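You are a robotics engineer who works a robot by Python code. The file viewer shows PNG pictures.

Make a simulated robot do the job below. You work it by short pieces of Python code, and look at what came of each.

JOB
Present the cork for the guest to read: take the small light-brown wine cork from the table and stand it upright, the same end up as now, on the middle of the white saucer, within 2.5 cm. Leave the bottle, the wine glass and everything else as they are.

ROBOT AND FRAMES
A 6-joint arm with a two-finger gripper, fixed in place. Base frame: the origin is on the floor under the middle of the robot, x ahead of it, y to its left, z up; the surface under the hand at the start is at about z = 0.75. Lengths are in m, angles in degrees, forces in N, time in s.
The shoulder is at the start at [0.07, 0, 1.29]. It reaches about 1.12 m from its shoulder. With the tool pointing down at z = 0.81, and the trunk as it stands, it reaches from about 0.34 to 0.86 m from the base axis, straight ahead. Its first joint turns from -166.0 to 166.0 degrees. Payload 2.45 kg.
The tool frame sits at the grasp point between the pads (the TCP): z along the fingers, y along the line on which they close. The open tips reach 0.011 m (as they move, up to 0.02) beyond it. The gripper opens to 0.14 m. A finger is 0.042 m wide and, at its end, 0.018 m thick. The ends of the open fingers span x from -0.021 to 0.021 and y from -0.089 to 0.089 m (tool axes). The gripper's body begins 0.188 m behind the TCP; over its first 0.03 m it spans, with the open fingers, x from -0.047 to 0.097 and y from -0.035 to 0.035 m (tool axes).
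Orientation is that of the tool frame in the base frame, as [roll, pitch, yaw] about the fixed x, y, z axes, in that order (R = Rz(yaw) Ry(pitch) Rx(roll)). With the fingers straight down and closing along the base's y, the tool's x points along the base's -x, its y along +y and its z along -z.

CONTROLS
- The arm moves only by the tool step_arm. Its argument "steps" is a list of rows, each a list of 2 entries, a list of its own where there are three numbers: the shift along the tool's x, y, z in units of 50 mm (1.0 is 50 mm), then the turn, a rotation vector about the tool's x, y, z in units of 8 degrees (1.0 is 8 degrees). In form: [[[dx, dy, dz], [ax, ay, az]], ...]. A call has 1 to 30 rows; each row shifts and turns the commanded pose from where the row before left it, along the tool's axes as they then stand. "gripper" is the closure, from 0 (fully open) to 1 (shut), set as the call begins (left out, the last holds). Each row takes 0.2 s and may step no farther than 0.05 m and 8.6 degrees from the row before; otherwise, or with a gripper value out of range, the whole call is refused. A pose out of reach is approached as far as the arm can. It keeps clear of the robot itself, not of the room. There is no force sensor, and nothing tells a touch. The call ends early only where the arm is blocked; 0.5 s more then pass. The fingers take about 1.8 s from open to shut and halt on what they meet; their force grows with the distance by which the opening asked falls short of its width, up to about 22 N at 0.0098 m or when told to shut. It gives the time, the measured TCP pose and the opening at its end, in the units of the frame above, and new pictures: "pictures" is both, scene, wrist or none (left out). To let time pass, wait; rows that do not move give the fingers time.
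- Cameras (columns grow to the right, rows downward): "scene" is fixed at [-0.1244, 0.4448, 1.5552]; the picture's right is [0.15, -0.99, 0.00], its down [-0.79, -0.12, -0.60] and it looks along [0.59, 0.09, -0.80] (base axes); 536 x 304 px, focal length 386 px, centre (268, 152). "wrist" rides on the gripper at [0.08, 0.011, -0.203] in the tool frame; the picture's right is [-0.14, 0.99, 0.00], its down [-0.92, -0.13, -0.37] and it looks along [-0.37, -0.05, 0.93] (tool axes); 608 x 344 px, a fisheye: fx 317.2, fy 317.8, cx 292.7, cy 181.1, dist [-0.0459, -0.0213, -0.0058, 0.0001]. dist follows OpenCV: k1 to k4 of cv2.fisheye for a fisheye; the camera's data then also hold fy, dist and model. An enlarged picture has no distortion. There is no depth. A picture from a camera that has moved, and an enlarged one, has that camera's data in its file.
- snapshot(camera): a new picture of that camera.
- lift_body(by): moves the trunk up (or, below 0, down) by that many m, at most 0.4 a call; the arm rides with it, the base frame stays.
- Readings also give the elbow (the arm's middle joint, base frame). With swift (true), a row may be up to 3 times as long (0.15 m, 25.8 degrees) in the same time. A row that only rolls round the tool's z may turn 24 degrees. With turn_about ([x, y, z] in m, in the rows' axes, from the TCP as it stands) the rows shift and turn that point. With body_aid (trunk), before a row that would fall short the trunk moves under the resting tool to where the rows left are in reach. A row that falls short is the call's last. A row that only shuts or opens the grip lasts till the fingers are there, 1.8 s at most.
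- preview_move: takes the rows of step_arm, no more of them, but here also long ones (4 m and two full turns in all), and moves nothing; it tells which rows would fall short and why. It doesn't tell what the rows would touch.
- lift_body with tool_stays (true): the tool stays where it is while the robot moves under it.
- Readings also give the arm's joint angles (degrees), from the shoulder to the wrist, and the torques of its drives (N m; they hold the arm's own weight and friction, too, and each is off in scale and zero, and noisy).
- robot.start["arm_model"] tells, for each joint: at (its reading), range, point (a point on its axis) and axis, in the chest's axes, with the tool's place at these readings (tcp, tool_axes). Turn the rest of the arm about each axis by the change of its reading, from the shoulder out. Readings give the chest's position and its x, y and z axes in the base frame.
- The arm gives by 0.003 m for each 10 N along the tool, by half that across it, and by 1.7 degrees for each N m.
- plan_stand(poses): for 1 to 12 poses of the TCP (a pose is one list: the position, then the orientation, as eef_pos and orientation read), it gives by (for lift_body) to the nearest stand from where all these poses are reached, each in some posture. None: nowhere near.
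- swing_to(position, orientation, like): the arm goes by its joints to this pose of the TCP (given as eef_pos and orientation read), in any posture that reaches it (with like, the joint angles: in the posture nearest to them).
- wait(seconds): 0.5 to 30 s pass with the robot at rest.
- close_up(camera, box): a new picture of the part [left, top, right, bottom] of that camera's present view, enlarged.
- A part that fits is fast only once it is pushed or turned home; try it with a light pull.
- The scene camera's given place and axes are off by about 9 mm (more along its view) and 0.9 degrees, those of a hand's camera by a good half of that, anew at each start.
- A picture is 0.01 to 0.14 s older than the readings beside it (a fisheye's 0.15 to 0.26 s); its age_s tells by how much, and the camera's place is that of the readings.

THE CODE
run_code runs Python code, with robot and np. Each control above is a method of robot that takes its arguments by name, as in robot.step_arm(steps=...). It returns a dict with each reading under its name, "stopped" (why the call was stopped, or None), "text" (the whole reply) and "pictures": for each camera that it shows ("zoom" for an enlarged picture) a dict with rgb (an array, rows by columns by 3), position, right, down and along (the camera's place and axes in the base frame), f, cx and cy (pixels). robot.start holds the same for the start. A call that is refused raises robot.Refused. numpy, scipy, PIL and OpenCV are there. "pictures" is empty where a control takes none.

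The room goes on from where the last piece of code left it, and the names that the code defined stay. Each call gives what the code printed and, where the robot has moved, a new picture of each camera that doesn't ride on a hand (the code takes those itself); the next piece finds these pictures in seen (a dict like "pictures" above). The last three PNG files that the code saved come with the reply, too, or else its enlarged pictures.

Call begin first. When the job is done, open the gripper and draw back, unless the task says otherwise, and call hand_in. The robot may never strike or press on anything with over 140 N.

Request:
begin()

```text
The code runs in /workdir/runs/start0.
time_s: 0.0
eef_pos: [0.3181, 0.3859, 1.0549]
orientation: [-180.0, -0.1, -180.0]
opening: 0.14
joint angles: [-57.3, 22.6, 0.0, 120.6, 0.0, 36.8, 57.3]
joint torques: [-0.35, -18.92, 0.8, -6.05, 0.34, -0.27, -0.18]
elbow: [0.173, 0.1668, 1.6571]
trunk travel left (down, up): [-0.1, 0.13]
chest position: [0.0409, 0.0004, 1.2903]
chest axes: [[1.0, 0.0, 0.0], [0.0, 1.0, 0.0], [0.0, 0.0, 1.0]]
at 0 s; pictures: scene
```

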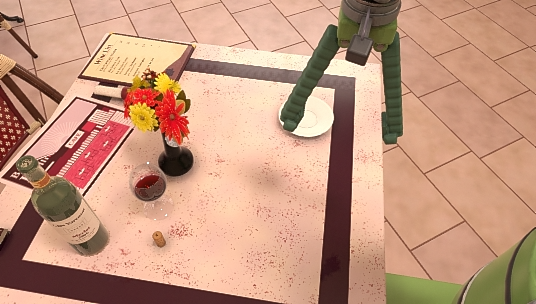

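```python
import numpy as np, cv2
from PIL import Image
print(robot.start.keys())
print(robot.start['arm_model'])
for k,v in robot.start['pictures'].items():
    print(k,{a:b for a,b in v.items() if a!='rgb'})
r=robot.snapshot(camera='wrist')
w=r['pictures']['wrist']; print({a:b for a,b in w.items() if a!='rgb'})
Image.fromarray(w['rgb']).resize((1216,688),Image.LANCZOS).save('w.png')
r=robot.close_up(camera='scene',box=[110,160,230,260])
z=r['pictures']['zoom']; print({a:b for a,b in z.items() if a!='rgb'},z['rgb'].shape)
Image.fromarray(z['rgb']).save('z.png')
r=robot.snapshot(camera='scene')
Image.fromarray(r['pictures']['scene']['rgb']).resize((1608,912),Image.LANCZOS).save('s.png')
```

```text
dict_keys(['stopped', 'text', 'time_s', 'eef_pos', 'orientation', 'opening', 'joint angles', 'joint torques', 'elbow', 'trunk travel left (down, up)', 'chest position', 'chest axes', 'pictures', 'arm_model'])
{'at': [-57.27, 22.59, 0.0, 120.63, 0.0, 36.78, 57.26], 'range': [[-164.0, 164.0], [-84.0, 118.0], [0.0, 0.0], [2.0, 147.0], [-164.0, 164.0], [-115.0, 115.0], [-172.0, 172.0]], 'point': [[0.03, 0.0, -0.175], [0.03, 0.0, 0.0], [0.0559, 0.0403, 0.1152], [0.1364, 0.1655, 0.3687], [0.1935, 0.2544, 0.2943], [0.2781, 0.3859, 0.0852], [0.2781, 0.3859, 0.0152]], 'axis': [[0.0, 0.0, -1.0], [-0.8412, 0.5407, 0.0], [0.0, 0.0, 0.0], [-0.8412, 0.5407, 0.0], [0.3238, 0.5037, -0.8009], [-0.8412, 0.5407, 0.0], [0.0, 0.0, -1.0]], 'slides': [False, False, False, False, False, False, False], 'tcp': [0.2781, 0.3859, -0.2348], 'tool_axes': [[-1.0, -0.0001, 0.0], [-0.0001, 1.0, 0.0], [0.0, 0.0, -1.0]]}
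scene {'position': array([-0.1244,  0.4448,  1.5552]), 'right': array([ 0.1519, -0.9884,  0.    ]), 'down': array([-0.7924, -0.1218, -0.5977]), 'along': array([ 0.5908,  0.0908, -0.8017]), 'f': 386.0, 'cx': 268.0, 'cy': 152.0, 'age_s': 0.028}
wrist {'position': array([0.2379, 0.3961, 1.2578]), 'right': array([1.385e-01, 9.904e-01, 8.000e-04]), 'down': array([ 0.9199, -0.129 ,  0.3703]), 'along': array([ 0.3669, -0.0506, -0.9289]), 'f': 317.2, 'cx': 292.7, 'cy': 181.1, 'fy': 317.8, 'dist': array([-0.0459, -0.0213, -0.0058,  0.0001]), 'model': 'fisheye', 'age_s': 0.249}
{'position': array([0.2379, 0.3961, 1.2578]), 'right': array([1.385e-01, 9.904e-01, 8.000e-04]), 'down': array([ 0.9199, -0.129 ,  0.3703]), 'along': array([ 0.3669, -0.0506, -0.9289]), 'f': 317.2, 'cx': 292.7, 'cy': 181.1, 'fy': 317.8, 'dist': array([-0.0459, -0.0213, -0.0058,  0.0001]), 'model': 'fisheye', 'age_s': 0.249}
{'position': array([-0.1244,  0.4448,  1.5552]), 'right': array([ 0.1519, -0.9884,  0.    ]), 'down': array([-0.7924, -0.1218, -0.5977]), 'along': array([ 0.5908,  0.0908, -0.8017]), 'f': 1173.4, 'cx': 565.9, 'cy': -24.3, 'age_s': 0.028} (304, 536, 3)
at 0 s; pictures: w.png, z.png, s.png
```

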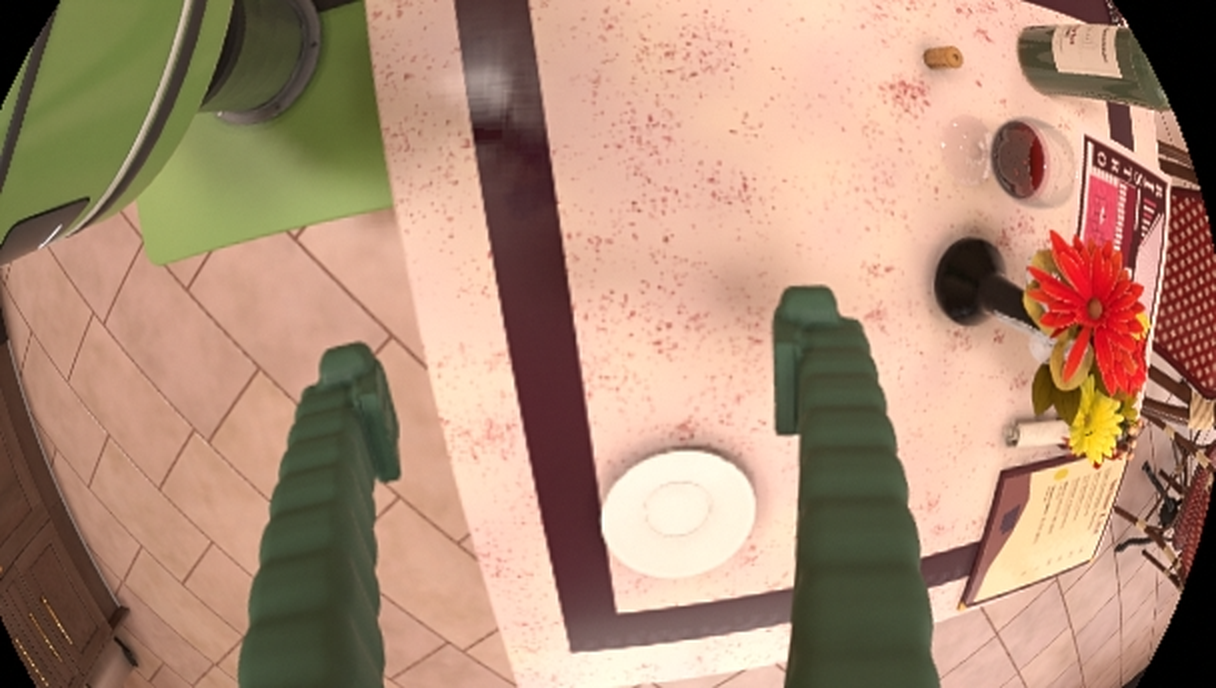

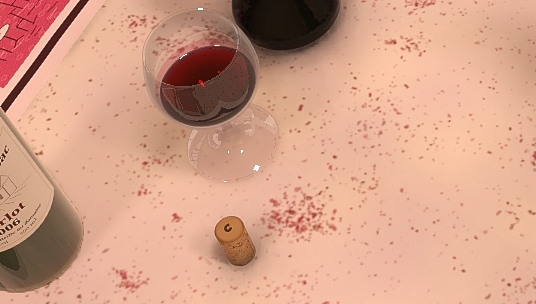

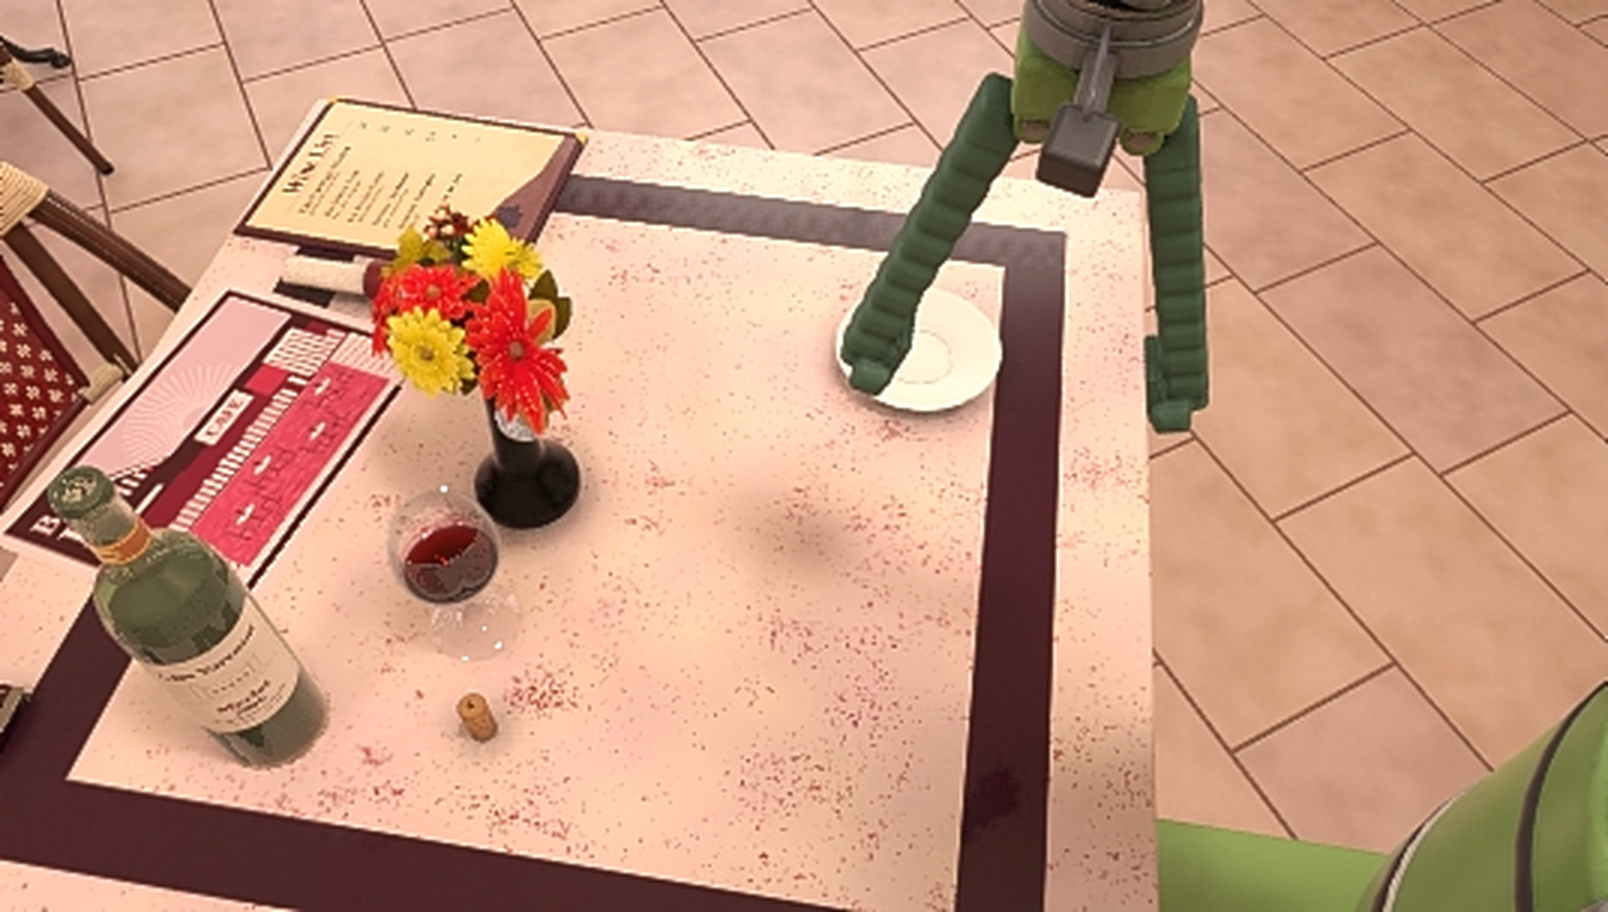

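```python
from scipy.spatial.transform import Rotation as Rot
def ray(c,u,v):
    if c.get('model')=='fisheye':
        K=np.array([[c['f'],0,c['cx']],[0,c['fy'],c['cy']],[0,0,1]])
        p=cv2.fisheye.undistortPoints(np.array([[[u,v]]],float),K,np.array(c['dist'],float))[0,0]
    else:
        p=[(u-c['cx'])/c['f'],(v-c['cy'])/c['f']]
    d=c['right']*p[0]+c['down']*p[1]+c['along']
    return np.array(c['position']),d/np.linalg.norm(d)
def onz(c,u,v,z):
    o,d=ray(c,u,v); return o+d*(z-o[2])/d[2]
def proj(c,P):
    q=np.array(P)-c['position']; q=np.array([q@c['right'],q@c['down'],q@c['along']])
    if c.get('model')=='fisheye':
        r=np.hypot(q[0],q[1]); th=np.arctan2(r,q[2]); k=c['dist']
        td=th*(1+k[0]*th**2+k[1]*th**4+k[2]*th**6+k[3]*th**8)
        return np.array([c['cx']+c['f']*td*q[0]/r,c['cy']+c['fy']*td*q[1]/r])
    return np.array([c['cx']+c['f']*q[0]/q[2],c['cy']+c['f']*q[1]/q[2]])
def tri(rs):
    A=np.zeros((3,3));b=np.zeros(3)
    for o,d in rs:
        M=np.eye(3)-np.outer(d,d);A+=M;b+=M@o
    p=np.linalg.solve(A,b)
    return p,[float(np.linalg.norm(np.cross(p-o,d))) for o,d in rs]
np.set_printoptions(precision=4,suppress=True)
sc=robot.start['pictures']['scene']; w0=w; z0=z
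print('cork top',tri([ray(z0,229,228),ray(w0,955/2,58/2)]))
print('cork base',onz(z0,241,255,.75),onz(w0,930/2,57/2,.75))
print('saucer',tri([ray(sc,920/3,355/3),ray(w0,678/2,508/2)]))
print('glass',onz(z0,233,143,.75),onz(w0,975/2,150/2,.75))
print('glass top',tri([ray(z0,199,53),ray(w0,1045/2,162/2)]))
print('vase',onz(sc,528/3,487/3,.76))
print('bottle',onz(sc,278/3,722/3,.75), 'top',onz(sc,80/3,490/3,1.05))
print('flower',tri([ray(sc,517/3,350/3),ray(w0,1095/2,310/2)]))
print('corner',tri([ray(sc,1005/3,267/3),ray(w0,616/2,613/2)]),tri([ray(sc,1065/3,233/3),ray(w0,571/2,651/2)]))
```

```text
cork top (array([0.1936, 0.7376, 0.7636]), [0.003993840672661402, 0.003993840672661206])
cork base [0.1828 0.731  0.75  ] [0.1922 0.7124 0.75  ]
saucer (array([0.6348, 0.4439, 0.7092]), [0.004118723278611784, 0.00411872327861175])
glass [0.2703 0.766  0.75  ] [0.279 0.756 0.75 ]
glass top (array([0.2802, 0.7669, 0.8555]), [0.00445330334775506, 0.004453303347755082])
vase [0.3943 0.759  0.76  ]
bottle [0.167  0.8837 0.75  ] top [0.167  0.8797 1.05  ]
flower (array([0.3617, 0.7142, 0.9728]), [0.001487730567621453, 0.001487730567621286])
corner (array([0.9048, 0.3548, 0.5823]), [0.006122312232009191, 0.006122312232009132]) (array([0.5306, 0.3499, 0.984 ]), [0.006643002293010687, 0.0066430022930106325])
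at 0 s; pictures: none, as the robot has not moved
```

```python
state={'r':robot.start}
def pose():
    r=state['r']; return np.array(r['eef_pos'],float),Rot.from_euler('xyz',r['orientation'],degrees=True)
def Rdown(yaw): return Rot.from_euler('xyz',[180,0,yaw],degrees=True)
def rows_to(p1,R1,step=0.03,astep=6,p0=None,R0=None):
    if p0 is None: p0,R0=pose()
    p1=np.array(p1,float)
    rv=(R0.inv()*R1).as_rotvec()
    n=int(max(1,np.ceil(np.linalg.norm(p1-p0)/step),np.ceil(np.degrees(np.linalg.norm(rv))/astep)))
    rows=[];R=R0
    for i in range(n):
        d=R.inv().apply((p1-p0)/n)
        rows.append([(d/0.05).tolist(),(np.degrees(rv/n)/8).tolist()])
        R=R*Rot.from_rotvec(rv/n)
    return rows
def show(r): print({k:r[k] for k in ['stopped','time_s','eef_pos','orientation','opening','joint angles','joint torques','trunk travel left (down, up)']})
def go(p1,R1,step=0.03,astep=6,**kw):
    rows=rows_to(p1,R1,step,astep)
    for i in range(0,len(rows),30):
        r=robot.step_arm(steps=rows[i:i+30],**kw); state['r']=r
        if r['stopped']: break
    show(r); return r
def wsnap(name=None,s=2):
    robot.wait(seconds=0.5)
    r=robot.snapshot(camera='wrist'); c=r['pictures']['wrist']
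    if name: Image.fromarray(c['rgb']).resize((608*s,344*s),Image.LANCZOS).save(name)
    return c
def zoom(cam,box,name=None,s=2):
    r=robot.close_up(camera=cam,box=[int(round(b)) for b in box]); c=r['pictures']['zoom']
    h,wd=c['rgb'].shape[:2]
    if name: Image.fromarray(c['rgb']).resize((wd*s,h*s),Image.LANCZOS).save(name)
    return c
Rd=Rdown(180)
print(robot.preview_move(steps=rows_to([0.58,0.43,0.95],Rd))['text'])
go([0.58,0.43,0.95],Rd)
w1=wsnap('w1.png')
```

```text
every row is in reach
{'stopped': None, 'time_s': 2.5, 'eef_pos': [0.5805, 0.4292, 0.9513], 'orientation': [-179.9, -0.4, 180.0], 'opening': 0.14, 'joint angles': [-40.0, 53.9, 0.0, 78.9, 0.1, 47.5, 40.0], 'joint torques': [-0.46, -30.45, 1.13, -6.63, 0.28, -0.22, -0.16], 'trunk travel left (down, up)': [-0.1, 0.13]}
at 3 s; pictures: scene, w1.png
```

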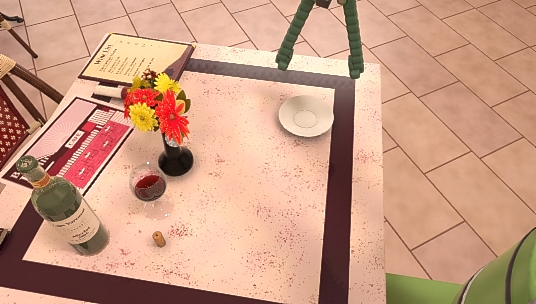

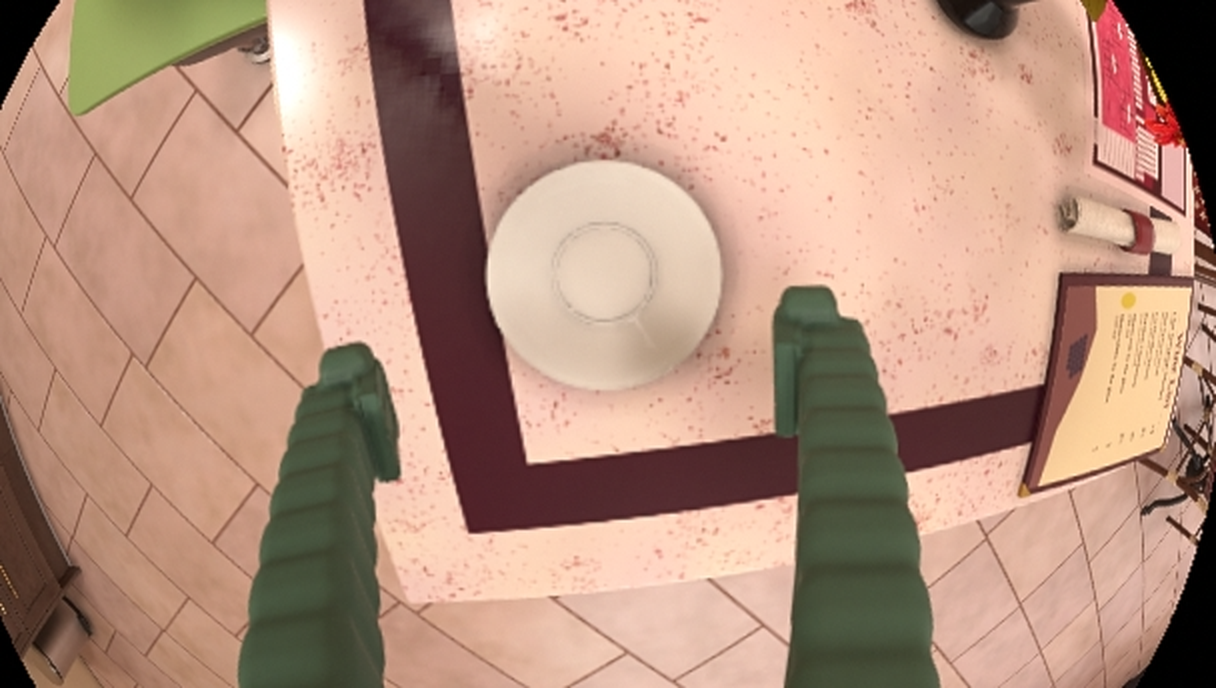

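```python
views=[]
def addview(name=None):
    c=wsnap(name); r=robot.wait(seconds=0.5); state['r']=r
    c['tcp']=np.array(r['eef_pos']); c['R']=Rot.from_euler('xyz',r['orientation'],degrees=True); views.append(c); return c
w0['tcp']=np.array(robot.start['eef_pos']); w0['R']=Rot.from_euler('xyz',robot.start['orientation'],degrees=True); views.append(w0)
addview()
go([0.60,0.43,0.86],Rd); addview('a.png')
go([0.56,0.46,0.88],Rdown(220)); addview('b.png')
go([0.54,0.42,0.88],Rdown(140)); addview('c.png')
go([0.45,0.45,0.88],Rd); addview()
```

```text
{'stopped': None, 'time_s': 5.3, 'eef_pos': [0.5981, 0.4316, 0.8587], 'orientation': [-179.9, -0.1, -179.9], 'opening': 0.14, 'joint angles': [-39.1, 64.5, 0.0, 72.8, 0.0, 42.9, 39.1], 'joint torques': [-0.49, -32.66, 1.0, -6.58, 0.27, -0.24, -0.13], 'trunk travel left (down, up)': [-0.1, 0.13]}
{'stopped': None, 'time_s': 8.0, 'eef_pos': [0.56, 0.4604, 0.8782], 'orientation': [-179.9, 0.0, -140.1], 'opening': 0.14, 'joint angles': [-43.1, 61.1, 0.0, 76.6, -0.1, 42.1, 3.3], 'joint torques': [-0.08, -31.97, 1.1, -6.53, 0.31, -0.27, -0.13], 'trunk travel left (down, up)': [-0.1, 0.13]}
{'stopped': None, 'time_s': 12.3, 'eef_pos': [0.5398, 0.4196, 0.8798], 'orientation': [-180.0, -0.2, 140.1], 'opening': 0.14, 'joint angles': [-41.6, 56.6, 0.0, 87.0, 0.3, 36.5, 81.3], 'joint torques': [-0.49, -30.0, 0.95, -6.19, 0.28, -0.19, -0.23], 'trunk travel left (down, up)': [-0.1, 0.13]}
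{'stopped': None, 'time_s': 15.1, 'eef_pos': [0.4507, 0.4496, 0.8824], 'orientation': [-179.9, 0.5, 179.9], 'opening': 0.14, 'joint angles': [-50.0, 52.8, 0.0, 96.1, -0.8, 30.9, 50.8], 'joint torques': [-0.4, -29.06, 0.81, -5.33, 0.43, -0.34, -0.21], 'trunk travel left (down, up)': [-0.1, 0.13]}
at 16 s; pictures: scene, a.png, b.png, c.png
```

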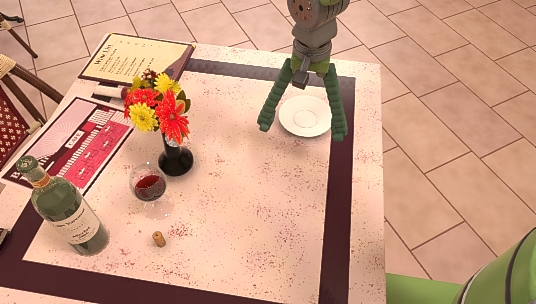

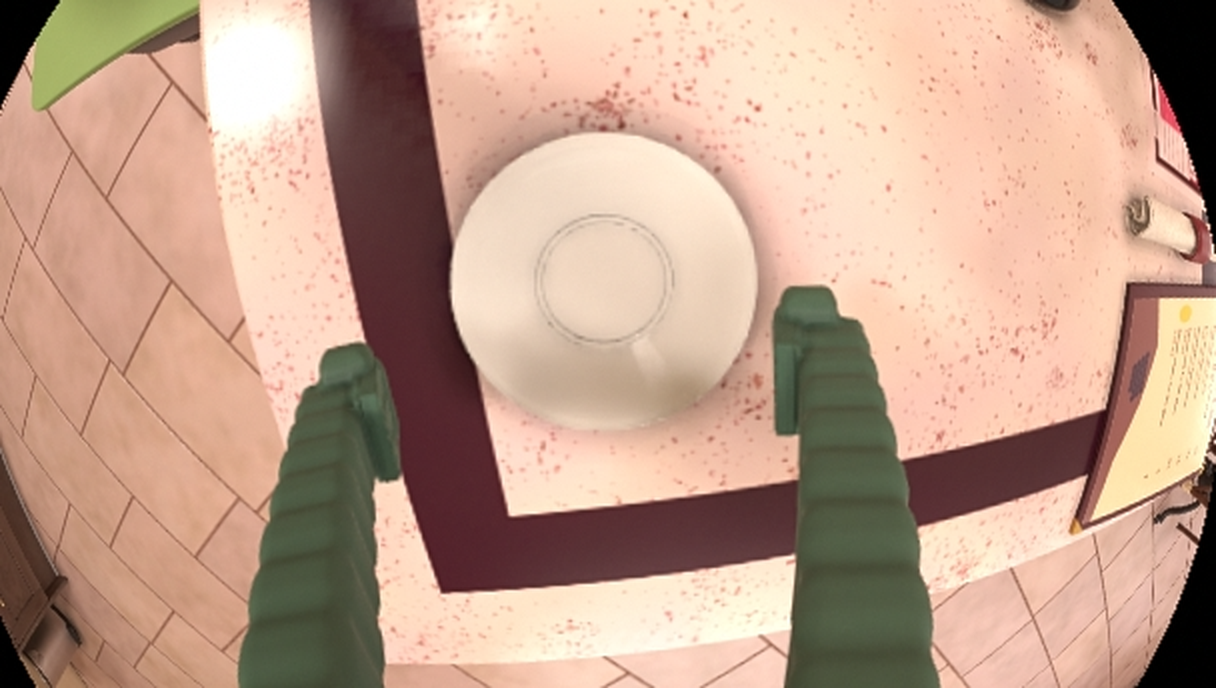

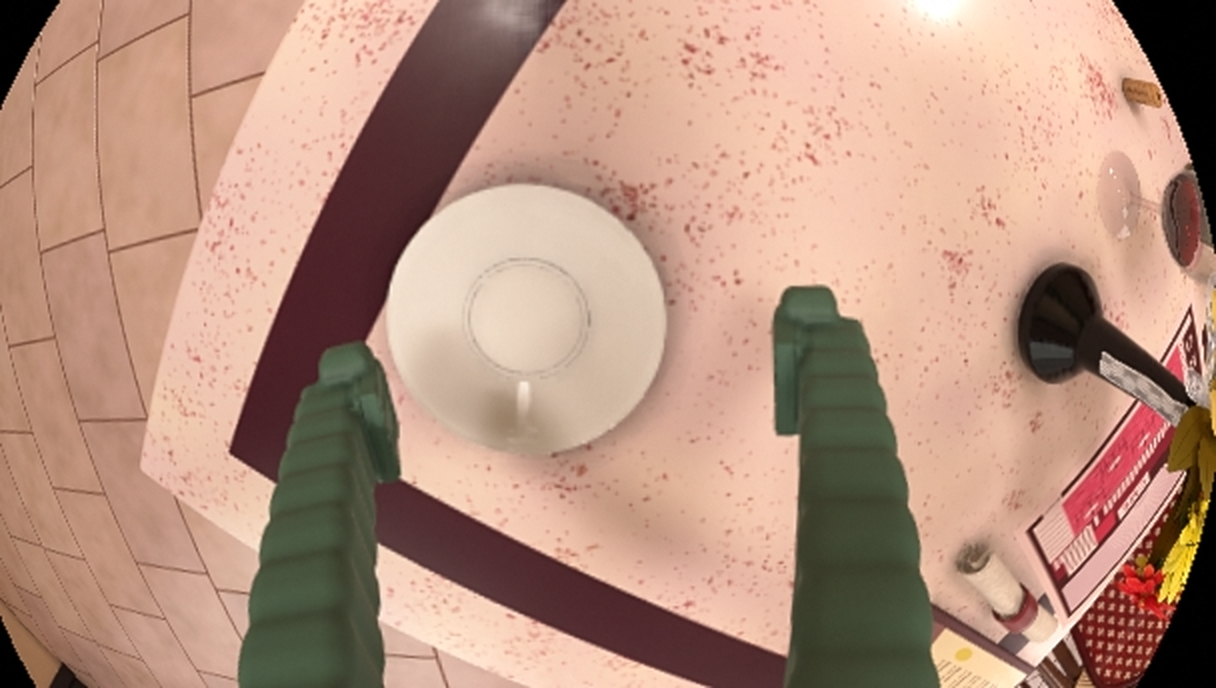

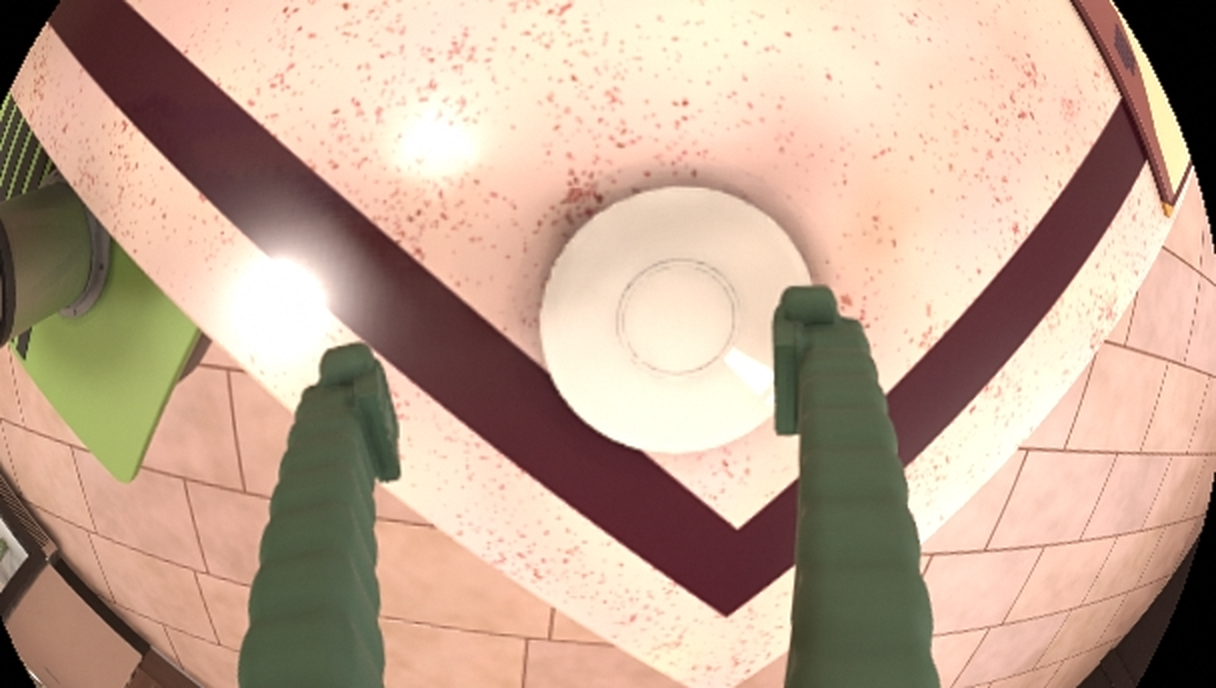

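```python
go([0.30,0.52,0.90],Rd); addview()
go([0.20,0.60,0.89],Rdown(220)); addview('a.png')
go([0.17,0.62,0.87],Rdown(195)); addview('b.png')
```

```text
{'stopped': None, 'time_s': 17.7, 'eef_pos': [0.3003, 0.5206, 0.8989], 'orientation': [180.0, 0.0, -179.7], 'opening': 0.14, 'joint angles': [-66.1, 49.3, 0.0, 100.7, 0.2, 30.0, 65.7], 'joint torques': [-0.42, -27.27, 1.07, -5.48, 0.33, -0.27, -0.15], 'trunk travel left (down, up)': [-0.1, 0.13]}
{'stopped': None, 'time_s': 20.6, 'eef_pos': [0.1984, 0.5998, 0.8902], 'orientation': [-179.5, -0.1, -140.2], 'opening': 0.14, 'joint angles': [-77.9, 54.3, 0.0, 90.4, -0.4, 35.7, 38.5], 'joint torques': [-0.21, -29.69, 1.01, -5.86, 0.41, -0.3, -0.2], 'trunk travel left (down, up)': [-0.1, 0.13]}
{'stopped': None, 'time_s': 23.1, 'eef_pos': [0.1716, 0.6199, 0.8707], 'orientation': [179.7, 0.1, -164.7], 'opening': 0.14, 'joint angles': [-80.7, 57.2, 0.0, 87.4, 0.0, 34.9, 65.5], 'joint torques': [-0.47, -29.67, 0.79, -6.04, 0.29, -0.25, -0.16], 'trunk travel left (down, up)': [-0.1, 0.13]}
at 24 s; pictures: scene, a.png, b.png
```

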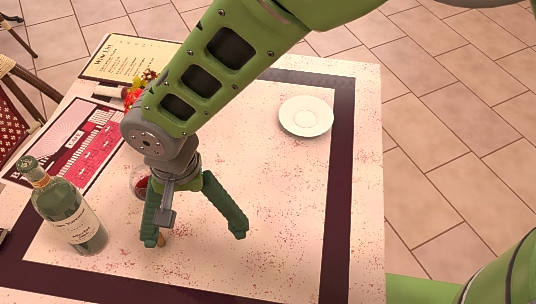

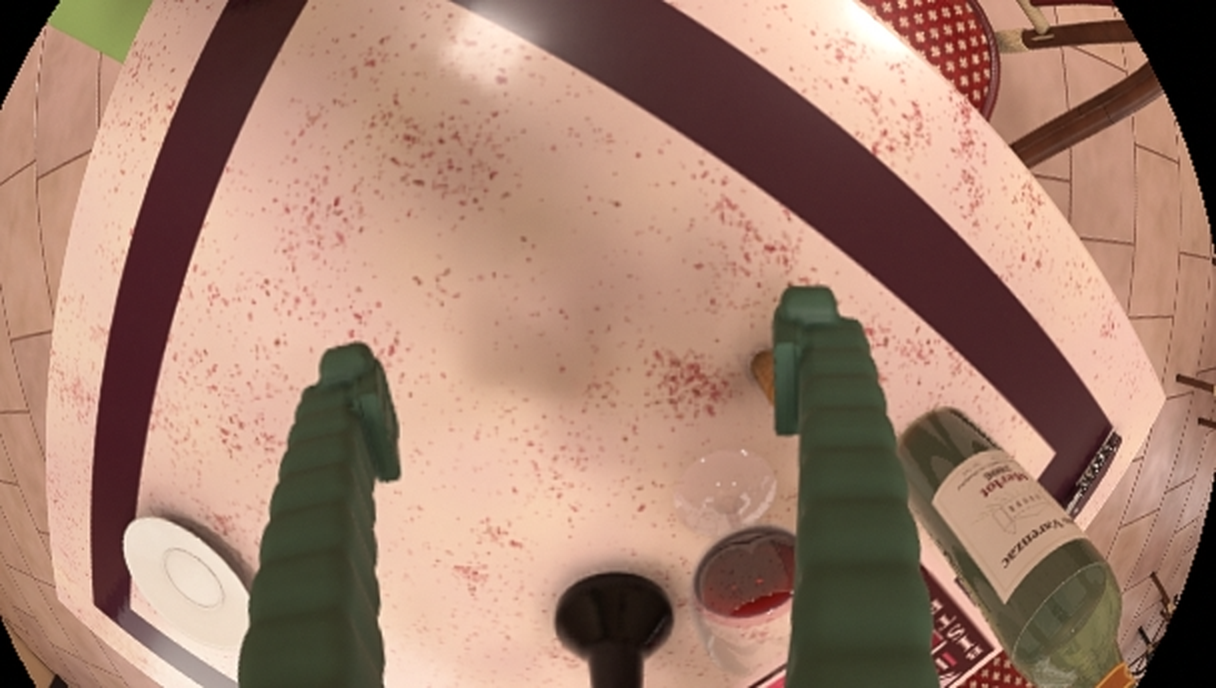

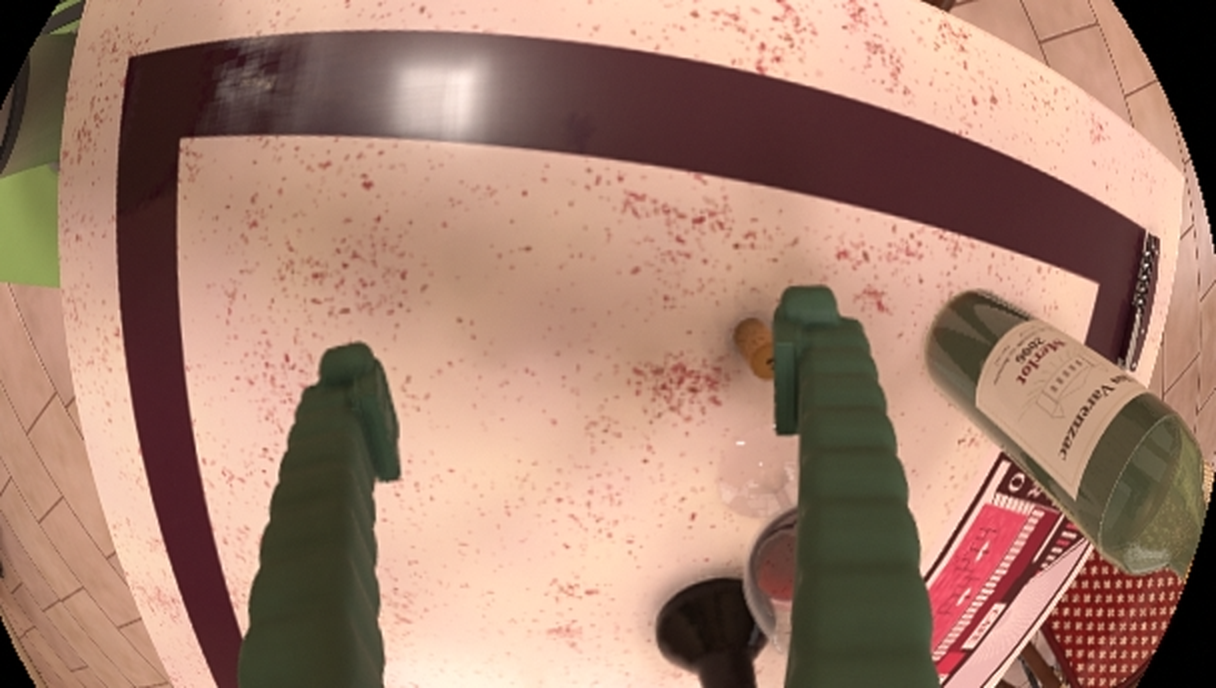

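```python
from scipy.optimize import least_squares
def projN(c,P):
    q=P-c['position']; q=np.stack([q@c['right'],q@c['down'],q@c['along']],-1)
    if c.get('model')=='fisheye':
        r=np.hypot(q[...,0],q[...,1])+1e-12; th=np.arctan2(r,q[...,2]); k=c['dist']
        td=th*(1+k[0]*th**2+k[1]*th**4+k[2]*th**6+k[3]*th**8)
        uv=np.stack([c['cx']+c['f']*td*q[...,0]/r,c['cy']+c['fy']*td*q[...,1]/r],-1)
        uv[th>1.1]=-100
        return uv
    return np.stack([c['cx']+c['f']*q[...,0]/q[...,2],c['cy']+c['f']*q[...,1]/q[...,2]],-1)
X0,Y0,RES=-0.1,0.25,0.001
gx,gy=np.meshgrid(X0+np.arange(950)*RES,Y0+np.arange(750)*RES,indexing='ij')
fmask=np.full((344,608),255,np.uint8)
cv2.fillPoly(fmask,[np.array([[155,165],[195,165],[205,245],[198,344],[112,344],[122,260]]),np.array([[382,138],[425,138],[445,165],[472,344],[390,344],[382,220]])],0)
def ortho(c,z):
    uv=projN(c,np.stack([gx,gy,np.full_like(gx,z)],-1)).astype(np.float32)
    im=cv2.remap(c['rgb'],uv[...,0],uv[...,1],cv2.INTER_CUBIC)
    m=cv2.remap(fmask if c.get('model')=='fisheye' else np.full(c['rgb'].shape[:2],255,np.uint8),uv[...,0],uv[...,1],cv2.INTER_NEAREST)
    return im,m
def hp(im):
    g=im[...,1].astype(np.float32)+10
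    return cv2.GaussianBlur(g,(0,0),1.0)/cv2.GaussianBlur(g,(0,0),6)-1
def matches(cams,z,S=22,H=20):
    O=[ortho(c,z) for c in cams]; G=[hp(o[0]) for o in O]
    M=[cv2.erode(o[1],np.ones((2*H+5,2*H+5),np.uint8)) for o in O]
    out=[]
    for i in range(len(cams)):
      for j in range(i+1,len(cams)):
        for a in range(H+S,950-H-S-1,30):
          for b in range(H+S,750-H-S-1,30):
            if not(M[i][a,b] and M[j][a,b]): continue
            t=G[i][a-H:a+H+1,b-H:b+H+1]
            if t.std()<0.012 or t.std()>0.09 or O[i][0][a-H:a+H+1,b-H:b+H+1,0].min()<120: continue
            res=cv2.matchTemplate(G[j][a-H-S:a+H+S+1,b-H-S:b+H+S+1],t,cv2.TM_CCOEFF_NORMED)
            _,mx,_,(lb,la)=cv2.minMaxLoc(res)
            if mx<0.7 or not(0<la<2*S and 0<lb<2*S): continue
            da=0.5*(res[la-1,lb]-res[la+1,lb])/(res[la-1,lb]-2*mx+res[la+1,lb]); db=0.5*(res[la,lb-1]-res[la,lb+1])/(res[la,lb-1]-2*mx+res[la,lb+1])
            Pi=np.array([X0+a*RES,Y0+b*RES,z]); Pj=Pi+np.array([la-S+da,lb-S+db,0])*RES
            def loc(c,P):
                q=P-c['position']; q=np.linalg.solve(np.stack([c['right'],c['down'],c['along']],1),q); return q/np.linalg.norm(q)
            out.append((i,j,loc(cams[i],Pi),loc(cams[j],Pj)))
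    return out
mt=matches(views,0.745); print(len(mt))
import collections; print(collections.Counter((m[0],m[1]) for m in mt))
for c in views:
    print(c['R'].inv().apply(c['position']-c['tcp']), c['R'].inv().apply(c['along']))
```

```text
1476
Counter({(1, 2): 88, (0, 5): 86, (0, 6): 86, (1, 5): 79, (0, 7): 73, (2, 5): 65, (3, 5): 63, (0, 1): 61, (0, 3): 56, (7, 8): 56, (6, 7): 54, (3, 6): 49, (1, 3): 48, (0, 2): 45, (5, 6): 42, (5, 7): 42, (4, 5): 39, (1, 4): 38, (2, 4): 37, (3, 8): 37, (0, 8): 36, (3, 7): 36, (6, 8): 36, (2, 3): 34, (1, 6): 28, (3, 4): 28, (4, 6): 25, (0, 4): 24, (5, 8): 20, (4, 7): 19, (2, 6): 17, (1, 7): 15, (2, 7): 10, (1, 8): 3, (2, 8): 1})
[ 0.0806  0.0102 -0.2028] [-0.3685 -0.0506  0.9283]
[ 0.0817  0.0093 -0.2035] [-0.364  -0.0505  0.93  ]
[ 0.0794  0.0085 -0.2027] [-0.3647 -0.0511  0.9297]
[ 0.0811  0.0118 -0.2033] [-0.3655 -0.0508  0.9293]
[ 0.0794  0.0105 -0.2042] [-0.365  -0.0517  0.9295]
[ 0.0797  0.0111 -0.2025] [-0.363  -0.0503  0.9304]
[ 0.08    0.0098 -0.2034] [-0.3658 -0.0512  0.9293]
[ 0.0812  0.0096 -0.2025] [-0.3684 -0.0515  0.9282]
[ 0.0804  0.0106 -0.2025] [-0.3657 -0.0514  0.9292]
at 24 s; pictures: none, as the robot has not moved
```

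```python
def camR(c):
    M=np.stack([c['right'],c['down'],c['along']],1); return Rot.from_matrix(M)
Rtc=Rot.concatenate([c['R'].inv()*camR(c) for c in views]).mean(); ptc=np.array([0.080,0.011,-0.203])
def base_pose(c):
    # mean of the tool pose implied by the camera data and of the reading
    Ra=camR(c)*Rtc.inv(); pa=c['position']-Ra.apply(ptc)
    return (pa+c['tcp'])/2, Rot.concatenate([Ra,c['R']]).mean()
def fit(views,mt,verbose=True):
    BP=[base_pose(c) for c in views]; n=len(views)
    I=np.array([m[0] for m in mt]);J=np.array([m[1] for m in mt]);DI=np.array([m[2] for m in mt]);DJ=np.array([m[3] for m in mt])
    def cams(x):
        Ps=[];Rs=[]
        for k,(p,R) in enumerate(BP):
            e=x[7+6*k:13+6*k]; R2=Rot.from_rotvec(e[3:])*R
            Ps.append(p+e[:3]+R2.apply(ptc+x[:3])); Rs.append((R2*Rtc*Rot.from_rotvec(x[3:6])).as_matrix())
        return np.array(Ps),np.array(Rs)
    def f(x):
        Ps,Rs=cams(x)
        def hit(I,D):
            d=np.einsum('nij,nj->ni',Rs[I],D); return Ps[I]+d*((x[6]-Ps[I][:,2])/d[:,2])[:,None]
        e=((hit(I,DI)-hit(J,DJ))[:,:2]/0.0005).ravel()
        e=np.sign(e)*np.sqrt(2*np.log1p(e*e/2))
        pr=np.concatenate([x[:3]/0.004,x[3:6]/np.radians(0.5),(x[7:].reshape(n,6)/np.array([.0007]*3+[np.radians(.12)]*3)).ravel()])
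        return np.concatenate([e,pr])
    x0=np.zeros(7+6*n);x0[6]=0.745
    s=least_squares(f,x0,x_scale=0.001)
    cov=np.linalg.inv(s.jac.T@s.jac)
    if verbose:
        print('mount dp',s.x[:3],'drot',np.degrees(s.x[3:6]),'table z',s.x[6],'sd',np.sqrt(np.diag(cov))[:7],'med res',np.median(abs(s.fun[:2*len(mt)]))*0.5,'mm')
        print(s.x[7:].reshape(n,6)*np.array([1000]*3+[57.3]*3))
    Ps,Rs=cams(s.x)
    out=[]
    for c,p,R in zip(views,Ps,Rs):
        d=dict(c); d['position']=p; d['right'],d['down'],d['along']=R[:,0],R[:,1],R[:,2]; out.append(d)
    return s.x,out
X,cv=fit(views,mt)
mt=matches(cv,X[6],S=6); print(len(mt))
X,cv=fit(views,mt)
zt=X[6]
Image.fromarray(np.hstack([ortho(cv[k],zt)[0] for k in (0,6)])).save('o.png')
```

```text
mount dp [0.0042 0.0021 0.    ] drot [ 0.4711  0.2843 -0.4208] table z 0.7503588323012517 sd [0.0007 0.0007 0.004  0.0008 0.001  0.0015 0.004 ] med res 0.12659732831766676 mm
[[ 0.7576  0.2783 -0.256   0.0428  0.0032  0.0439]
 [-0.2106  0.3552 -0.385  -0.0253 -0.0362 -0.0743]
 [ 0.1025  0.1299 -0.0851 -0.1517  0.1701 -0.0357]
 [-1.0473  0.027  -0.4996  0.1209 -0.0495 -0.0476]
 [-0.1774 -0.1889  0.0388 -0.0242 -0.0145 -0.0585]
 [ 0.1328  0.2287 -0.7514 -0.0493  0.1083  0.052 ]
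 [-0.4786 -0.3117  0.0301  0.0424 -0.0169 -0.0136]
 [ 1.0699 -0.4407  0.4441  0.1129 -0.0607  0.102 ]
 [-0.1488 -0.0757  1.4627  0.0306  0.0552  0.0587]]
1575
mount dp [0.0042 0.0021 0.0001] drot [ 0.4557  0.2646 -0.4041] table z 0.7503174282868199 sd [0.0007 0.0007 0.004  0.0008 0.0009 0.0015 0.004 ] med res 0.10496048710039751 mm
[[ 0.6709  0.3531 -0.1292  0.039   0.002   0.0637]
 [-0.2547  0.1371 -0.5728  0.0214 -0.0495 -0.0828]
 [ 0.137   0.0054 -0.3646 -0.1129  0.2061 -0.0616]
 [-0.9122 -0.0449 -0.4106  0.0918 -0.0022 -0.0307]
 [-0.1161 -0.1193  0.2846 -0.0796 -0.0794 -0.0346]
 [ 0.2308  0.2092 -0.5654 -0.0703  0.1383  0.0542]
 [-0.5604 -0.2214  0.1759  0.0244 -0.0355 -0.0169]
 [ 0.9417 -0.3056  0.3545  0.0696 -0.0773  0.0734]
 [-0.1369 -0.0124  1.2261  0.0295  0.0361  0.0609]]
at 24 s; pictures: o.png
```

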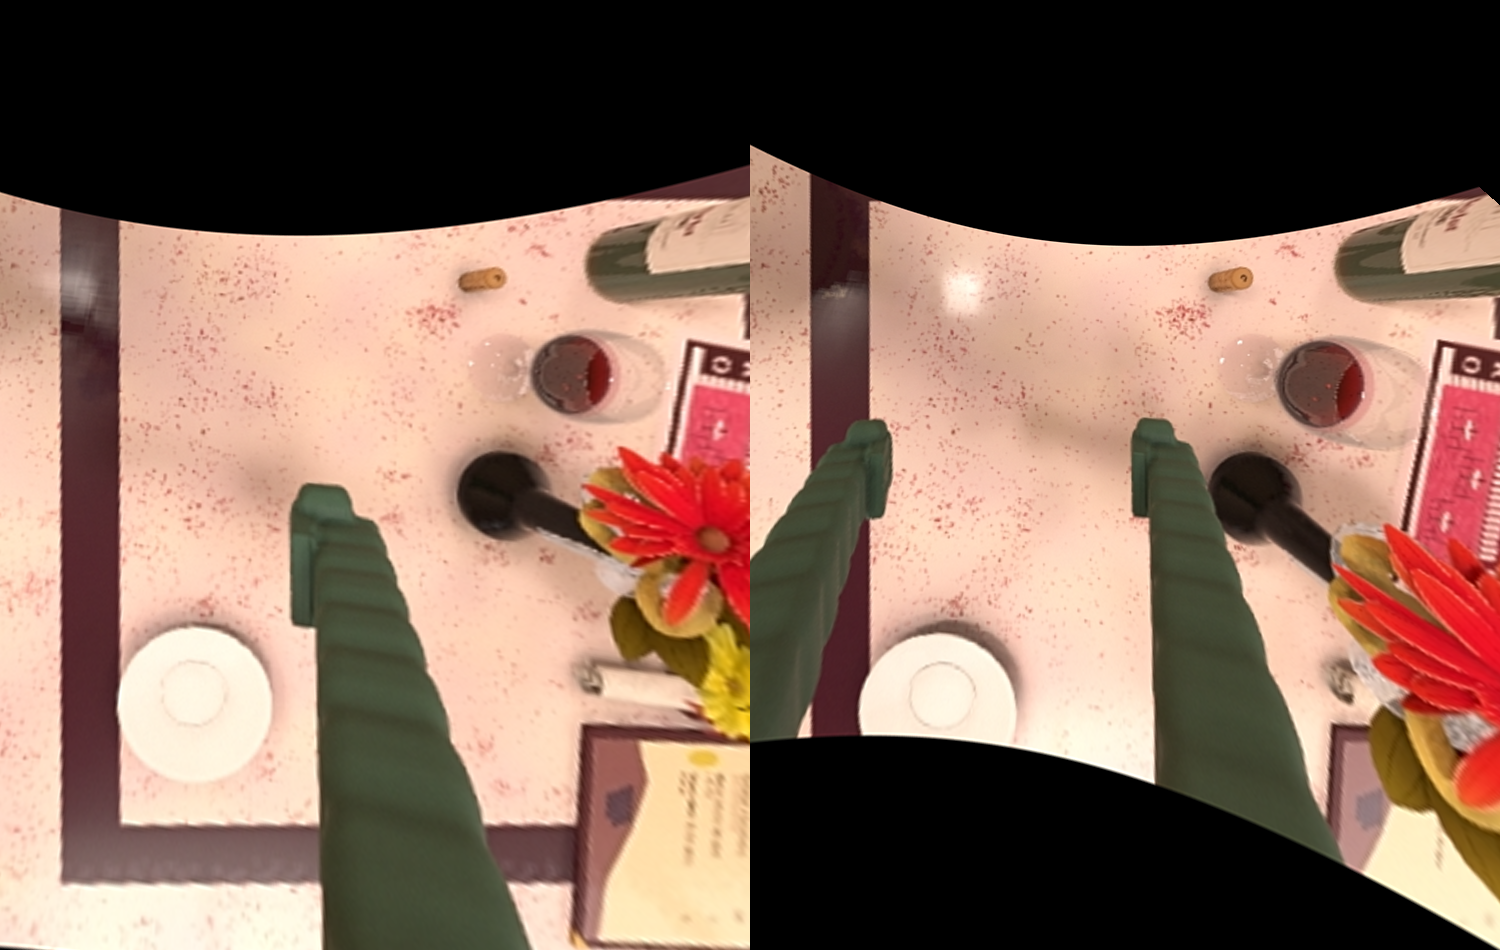

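```python
def patch(c,ctr,half,n=300):
    t=np.linspace(-half,half,n); a,b=np.meshgrid(ctr[0]+t,ctr[1]+t,indexing='ij')
    uv=projN(c,np.stack([a,b,np.full_like(a,ctr[2])],-1)).astype(np.float32)
    return cv2.remap(c['rgb'],uv[...,0],uv[...,1],cv2.INTER_CUBIC)
def ortho_pt(row,col,z=zt): return np.array([X0+row*RES,Y0+col*RES,z])
def rayto(c,P): d=P-c['position']; return c['position'],d/np.linalg.norm(d)
print('cork top',tri([rayto(cv[0],ortho_pt(277,496.5)),rayto(cv[6],ortho_pt(278,1242-750))]))
# ring fit
from scipy.ndimage import map_coordinates
from scipy.optimize import minimize
def ringscore(x,ks):
    th=np.linspace(0,2*np.pi,120,endpoint=False); s=0
    for k in ks:
        g=cv[k]['rgb'].astype(float).mean(2)
        def sm(r):
            P=np.stack([x[0]+r*np.cos(th),x[1]+r*np.sin(th),np.full_like(th,x[2])],-1); uv=projN(cv[k],P)
            return map_coordinates(g,[uv[:,1],uv[:,0]],order=1).mean()
        s+=sm(x[3])-0.5*(sm(x[3]+0.002)+sm(x[3]-0.002))
    return s
best=[]
for z in np.arange(0.75,0.768,0.003):
  for r in (0.028,0.030,0.032):
    s=minimize(ringscore,[0.59,0.443,z,r],args=([0,1,2,3,4,5,6],),method='Nelder-Mead',options=dict(initial_simplex=np.array([0.59,0.443,z,r])+np.vstack([np.zeros(4),np.eye(4)*0.002]),xatol=1e-5))
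    best.append((s.fun,s.x))
best.sort(key=lambda a:a[0])
for b in best[:8]: print(b)
SC=best[0][1]
Image.fromarray(np.vstack([np.hstack([patch(cv[k],SC[:3],0.085,380) for k in ks]) for ks in ((0,1,2,3),(4,5,6,7))])).save('o.png')
```

```text
cork top (array([0.1832, 0.7115, 0.8014]), [0.00039038759077610893, 0.00039038759077613343])
(np.float64(-59.7094958380728), array([0.588 , 0.4432, 0.757 , 0.0323]))
(np.float64(-59.672222869254284), array([0.5879, 0.4426, 0.7571, 0.0322]))
(np.float64(-57.27612671114869), array([0.5901, 0.4425, 0.7573, 0.0304]))
(np.float64(-57.27609957811984), array([0.5901, 0.4425, 0.7573, 0.0304]))
(np.float64(-57.27608946584945), array([0.5901, 0.4425, 0.7573, 0.0304]))
(np.float64(-57.27608470423516), array([0.5901, 0.4425, 0.7573, 0.0304]))
(np.float64(-57.276073873122726), array([0.5901, 0.4425, 0.7573, 0.0304]))
(np.float64(-57.276032227937065), array([0.5901, 0.4425, 0.7573, 0.0304]))
at 24 s; pictures: o.png
```

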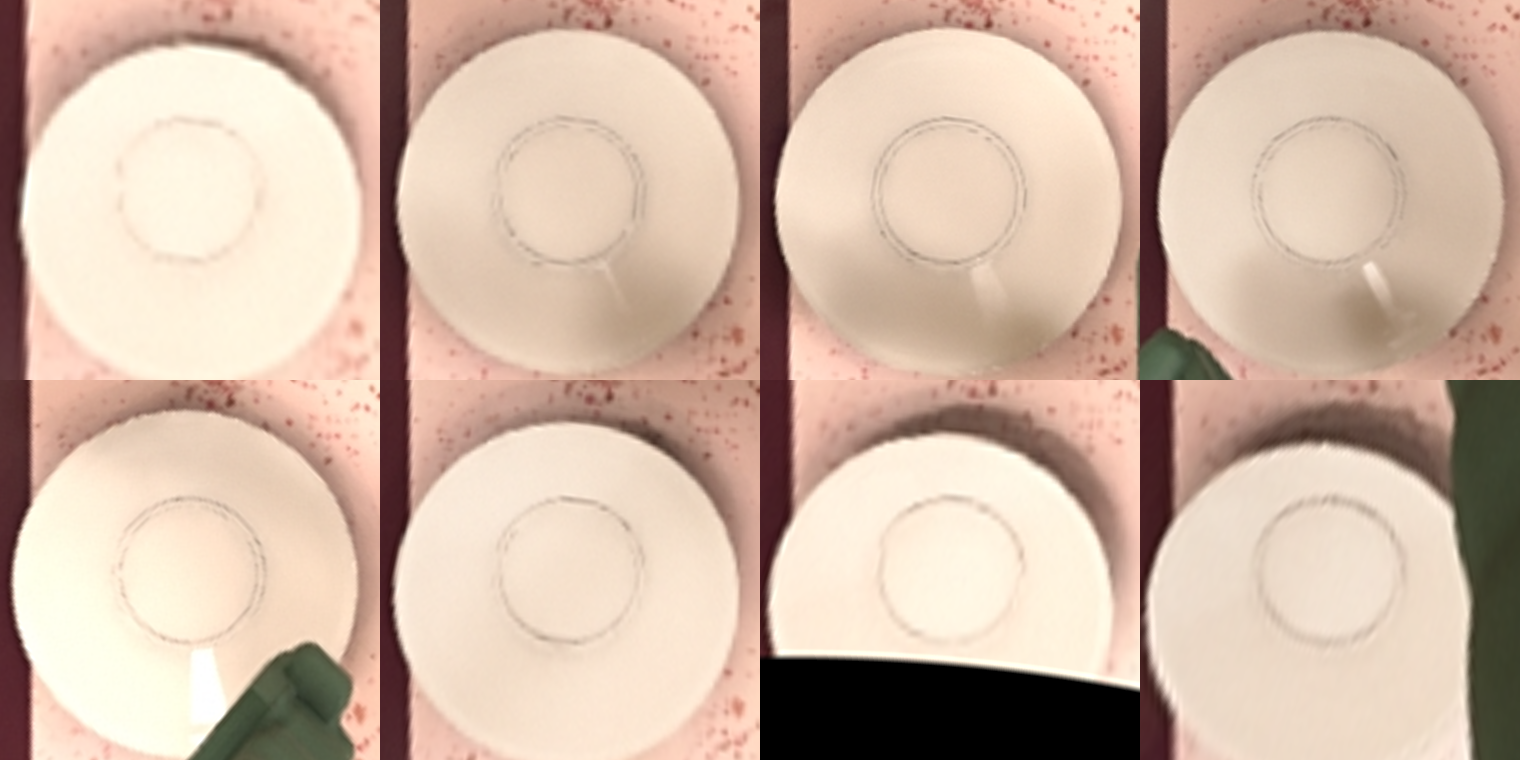

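```python
Rg=Rdown(200)
r=robot.step_arm(steps=[[[0,0,0],[0,0,0]]],gripper=0.57); state['r']=r; show(r)
go([0.165,0.68,0.87],Rg,step=0.02); addview('a.png')
go([0.180,0.718,0.845],Rg,step=0.015); addview('b.png')
```

```text
{'stopped': None, 'time_s': 25.6, 'eef_pos': [0.1714, 0.6204, 0.8707], 'orientation': [179.6, 0.2, -164.9], 'opening': 0.0598, 'joint angles': [-80.8, 57.3, 0.0, 87.2, 0.0, 35.0, 65.6], 'joint torques': [-0.2, -30.48, 0.9, -6.0, 0.35, -0.27, -0.17], 'trunk travel left (down, up)': [-0.1, 0.13]}
{'stopped': None, 'time_s': 26.7, 'eef_pos': [0.1646, 0.6802, 0.871], 'orientation': [-179.8, 0.0, -159.9], 'opening': 0.0598, 'joint angles': [-82.1, 63.8, 0.0, 72.1, -0.1, 44.3, 62.0], 'joint torques': [-0.08, -32.85, 1.06, -6.72, 0.41, -0.23, -0.2], 'trunk travel left (down, up)': [-0.1, 0.13]}
{'stopped': None, 'time_s': 28.9, 'eef_pos': [0.1797, 0.7173, 0.8433], 'orientation': [-179.9, -0.1, -159.9], 'opening': 0.0598, 'joint angles': [-81.3, 72.0, 0.0, 58.3, 0.0, 50.0, 61.2], 'joint torques': [-0.42, -34.38, 0.9, -7.03, 0.27, -0.27, -0.15], 'trunk travel left (down, up)': [-0.1, 0.13]}
at 30 s; pictures: scene, a.png, b.png
```

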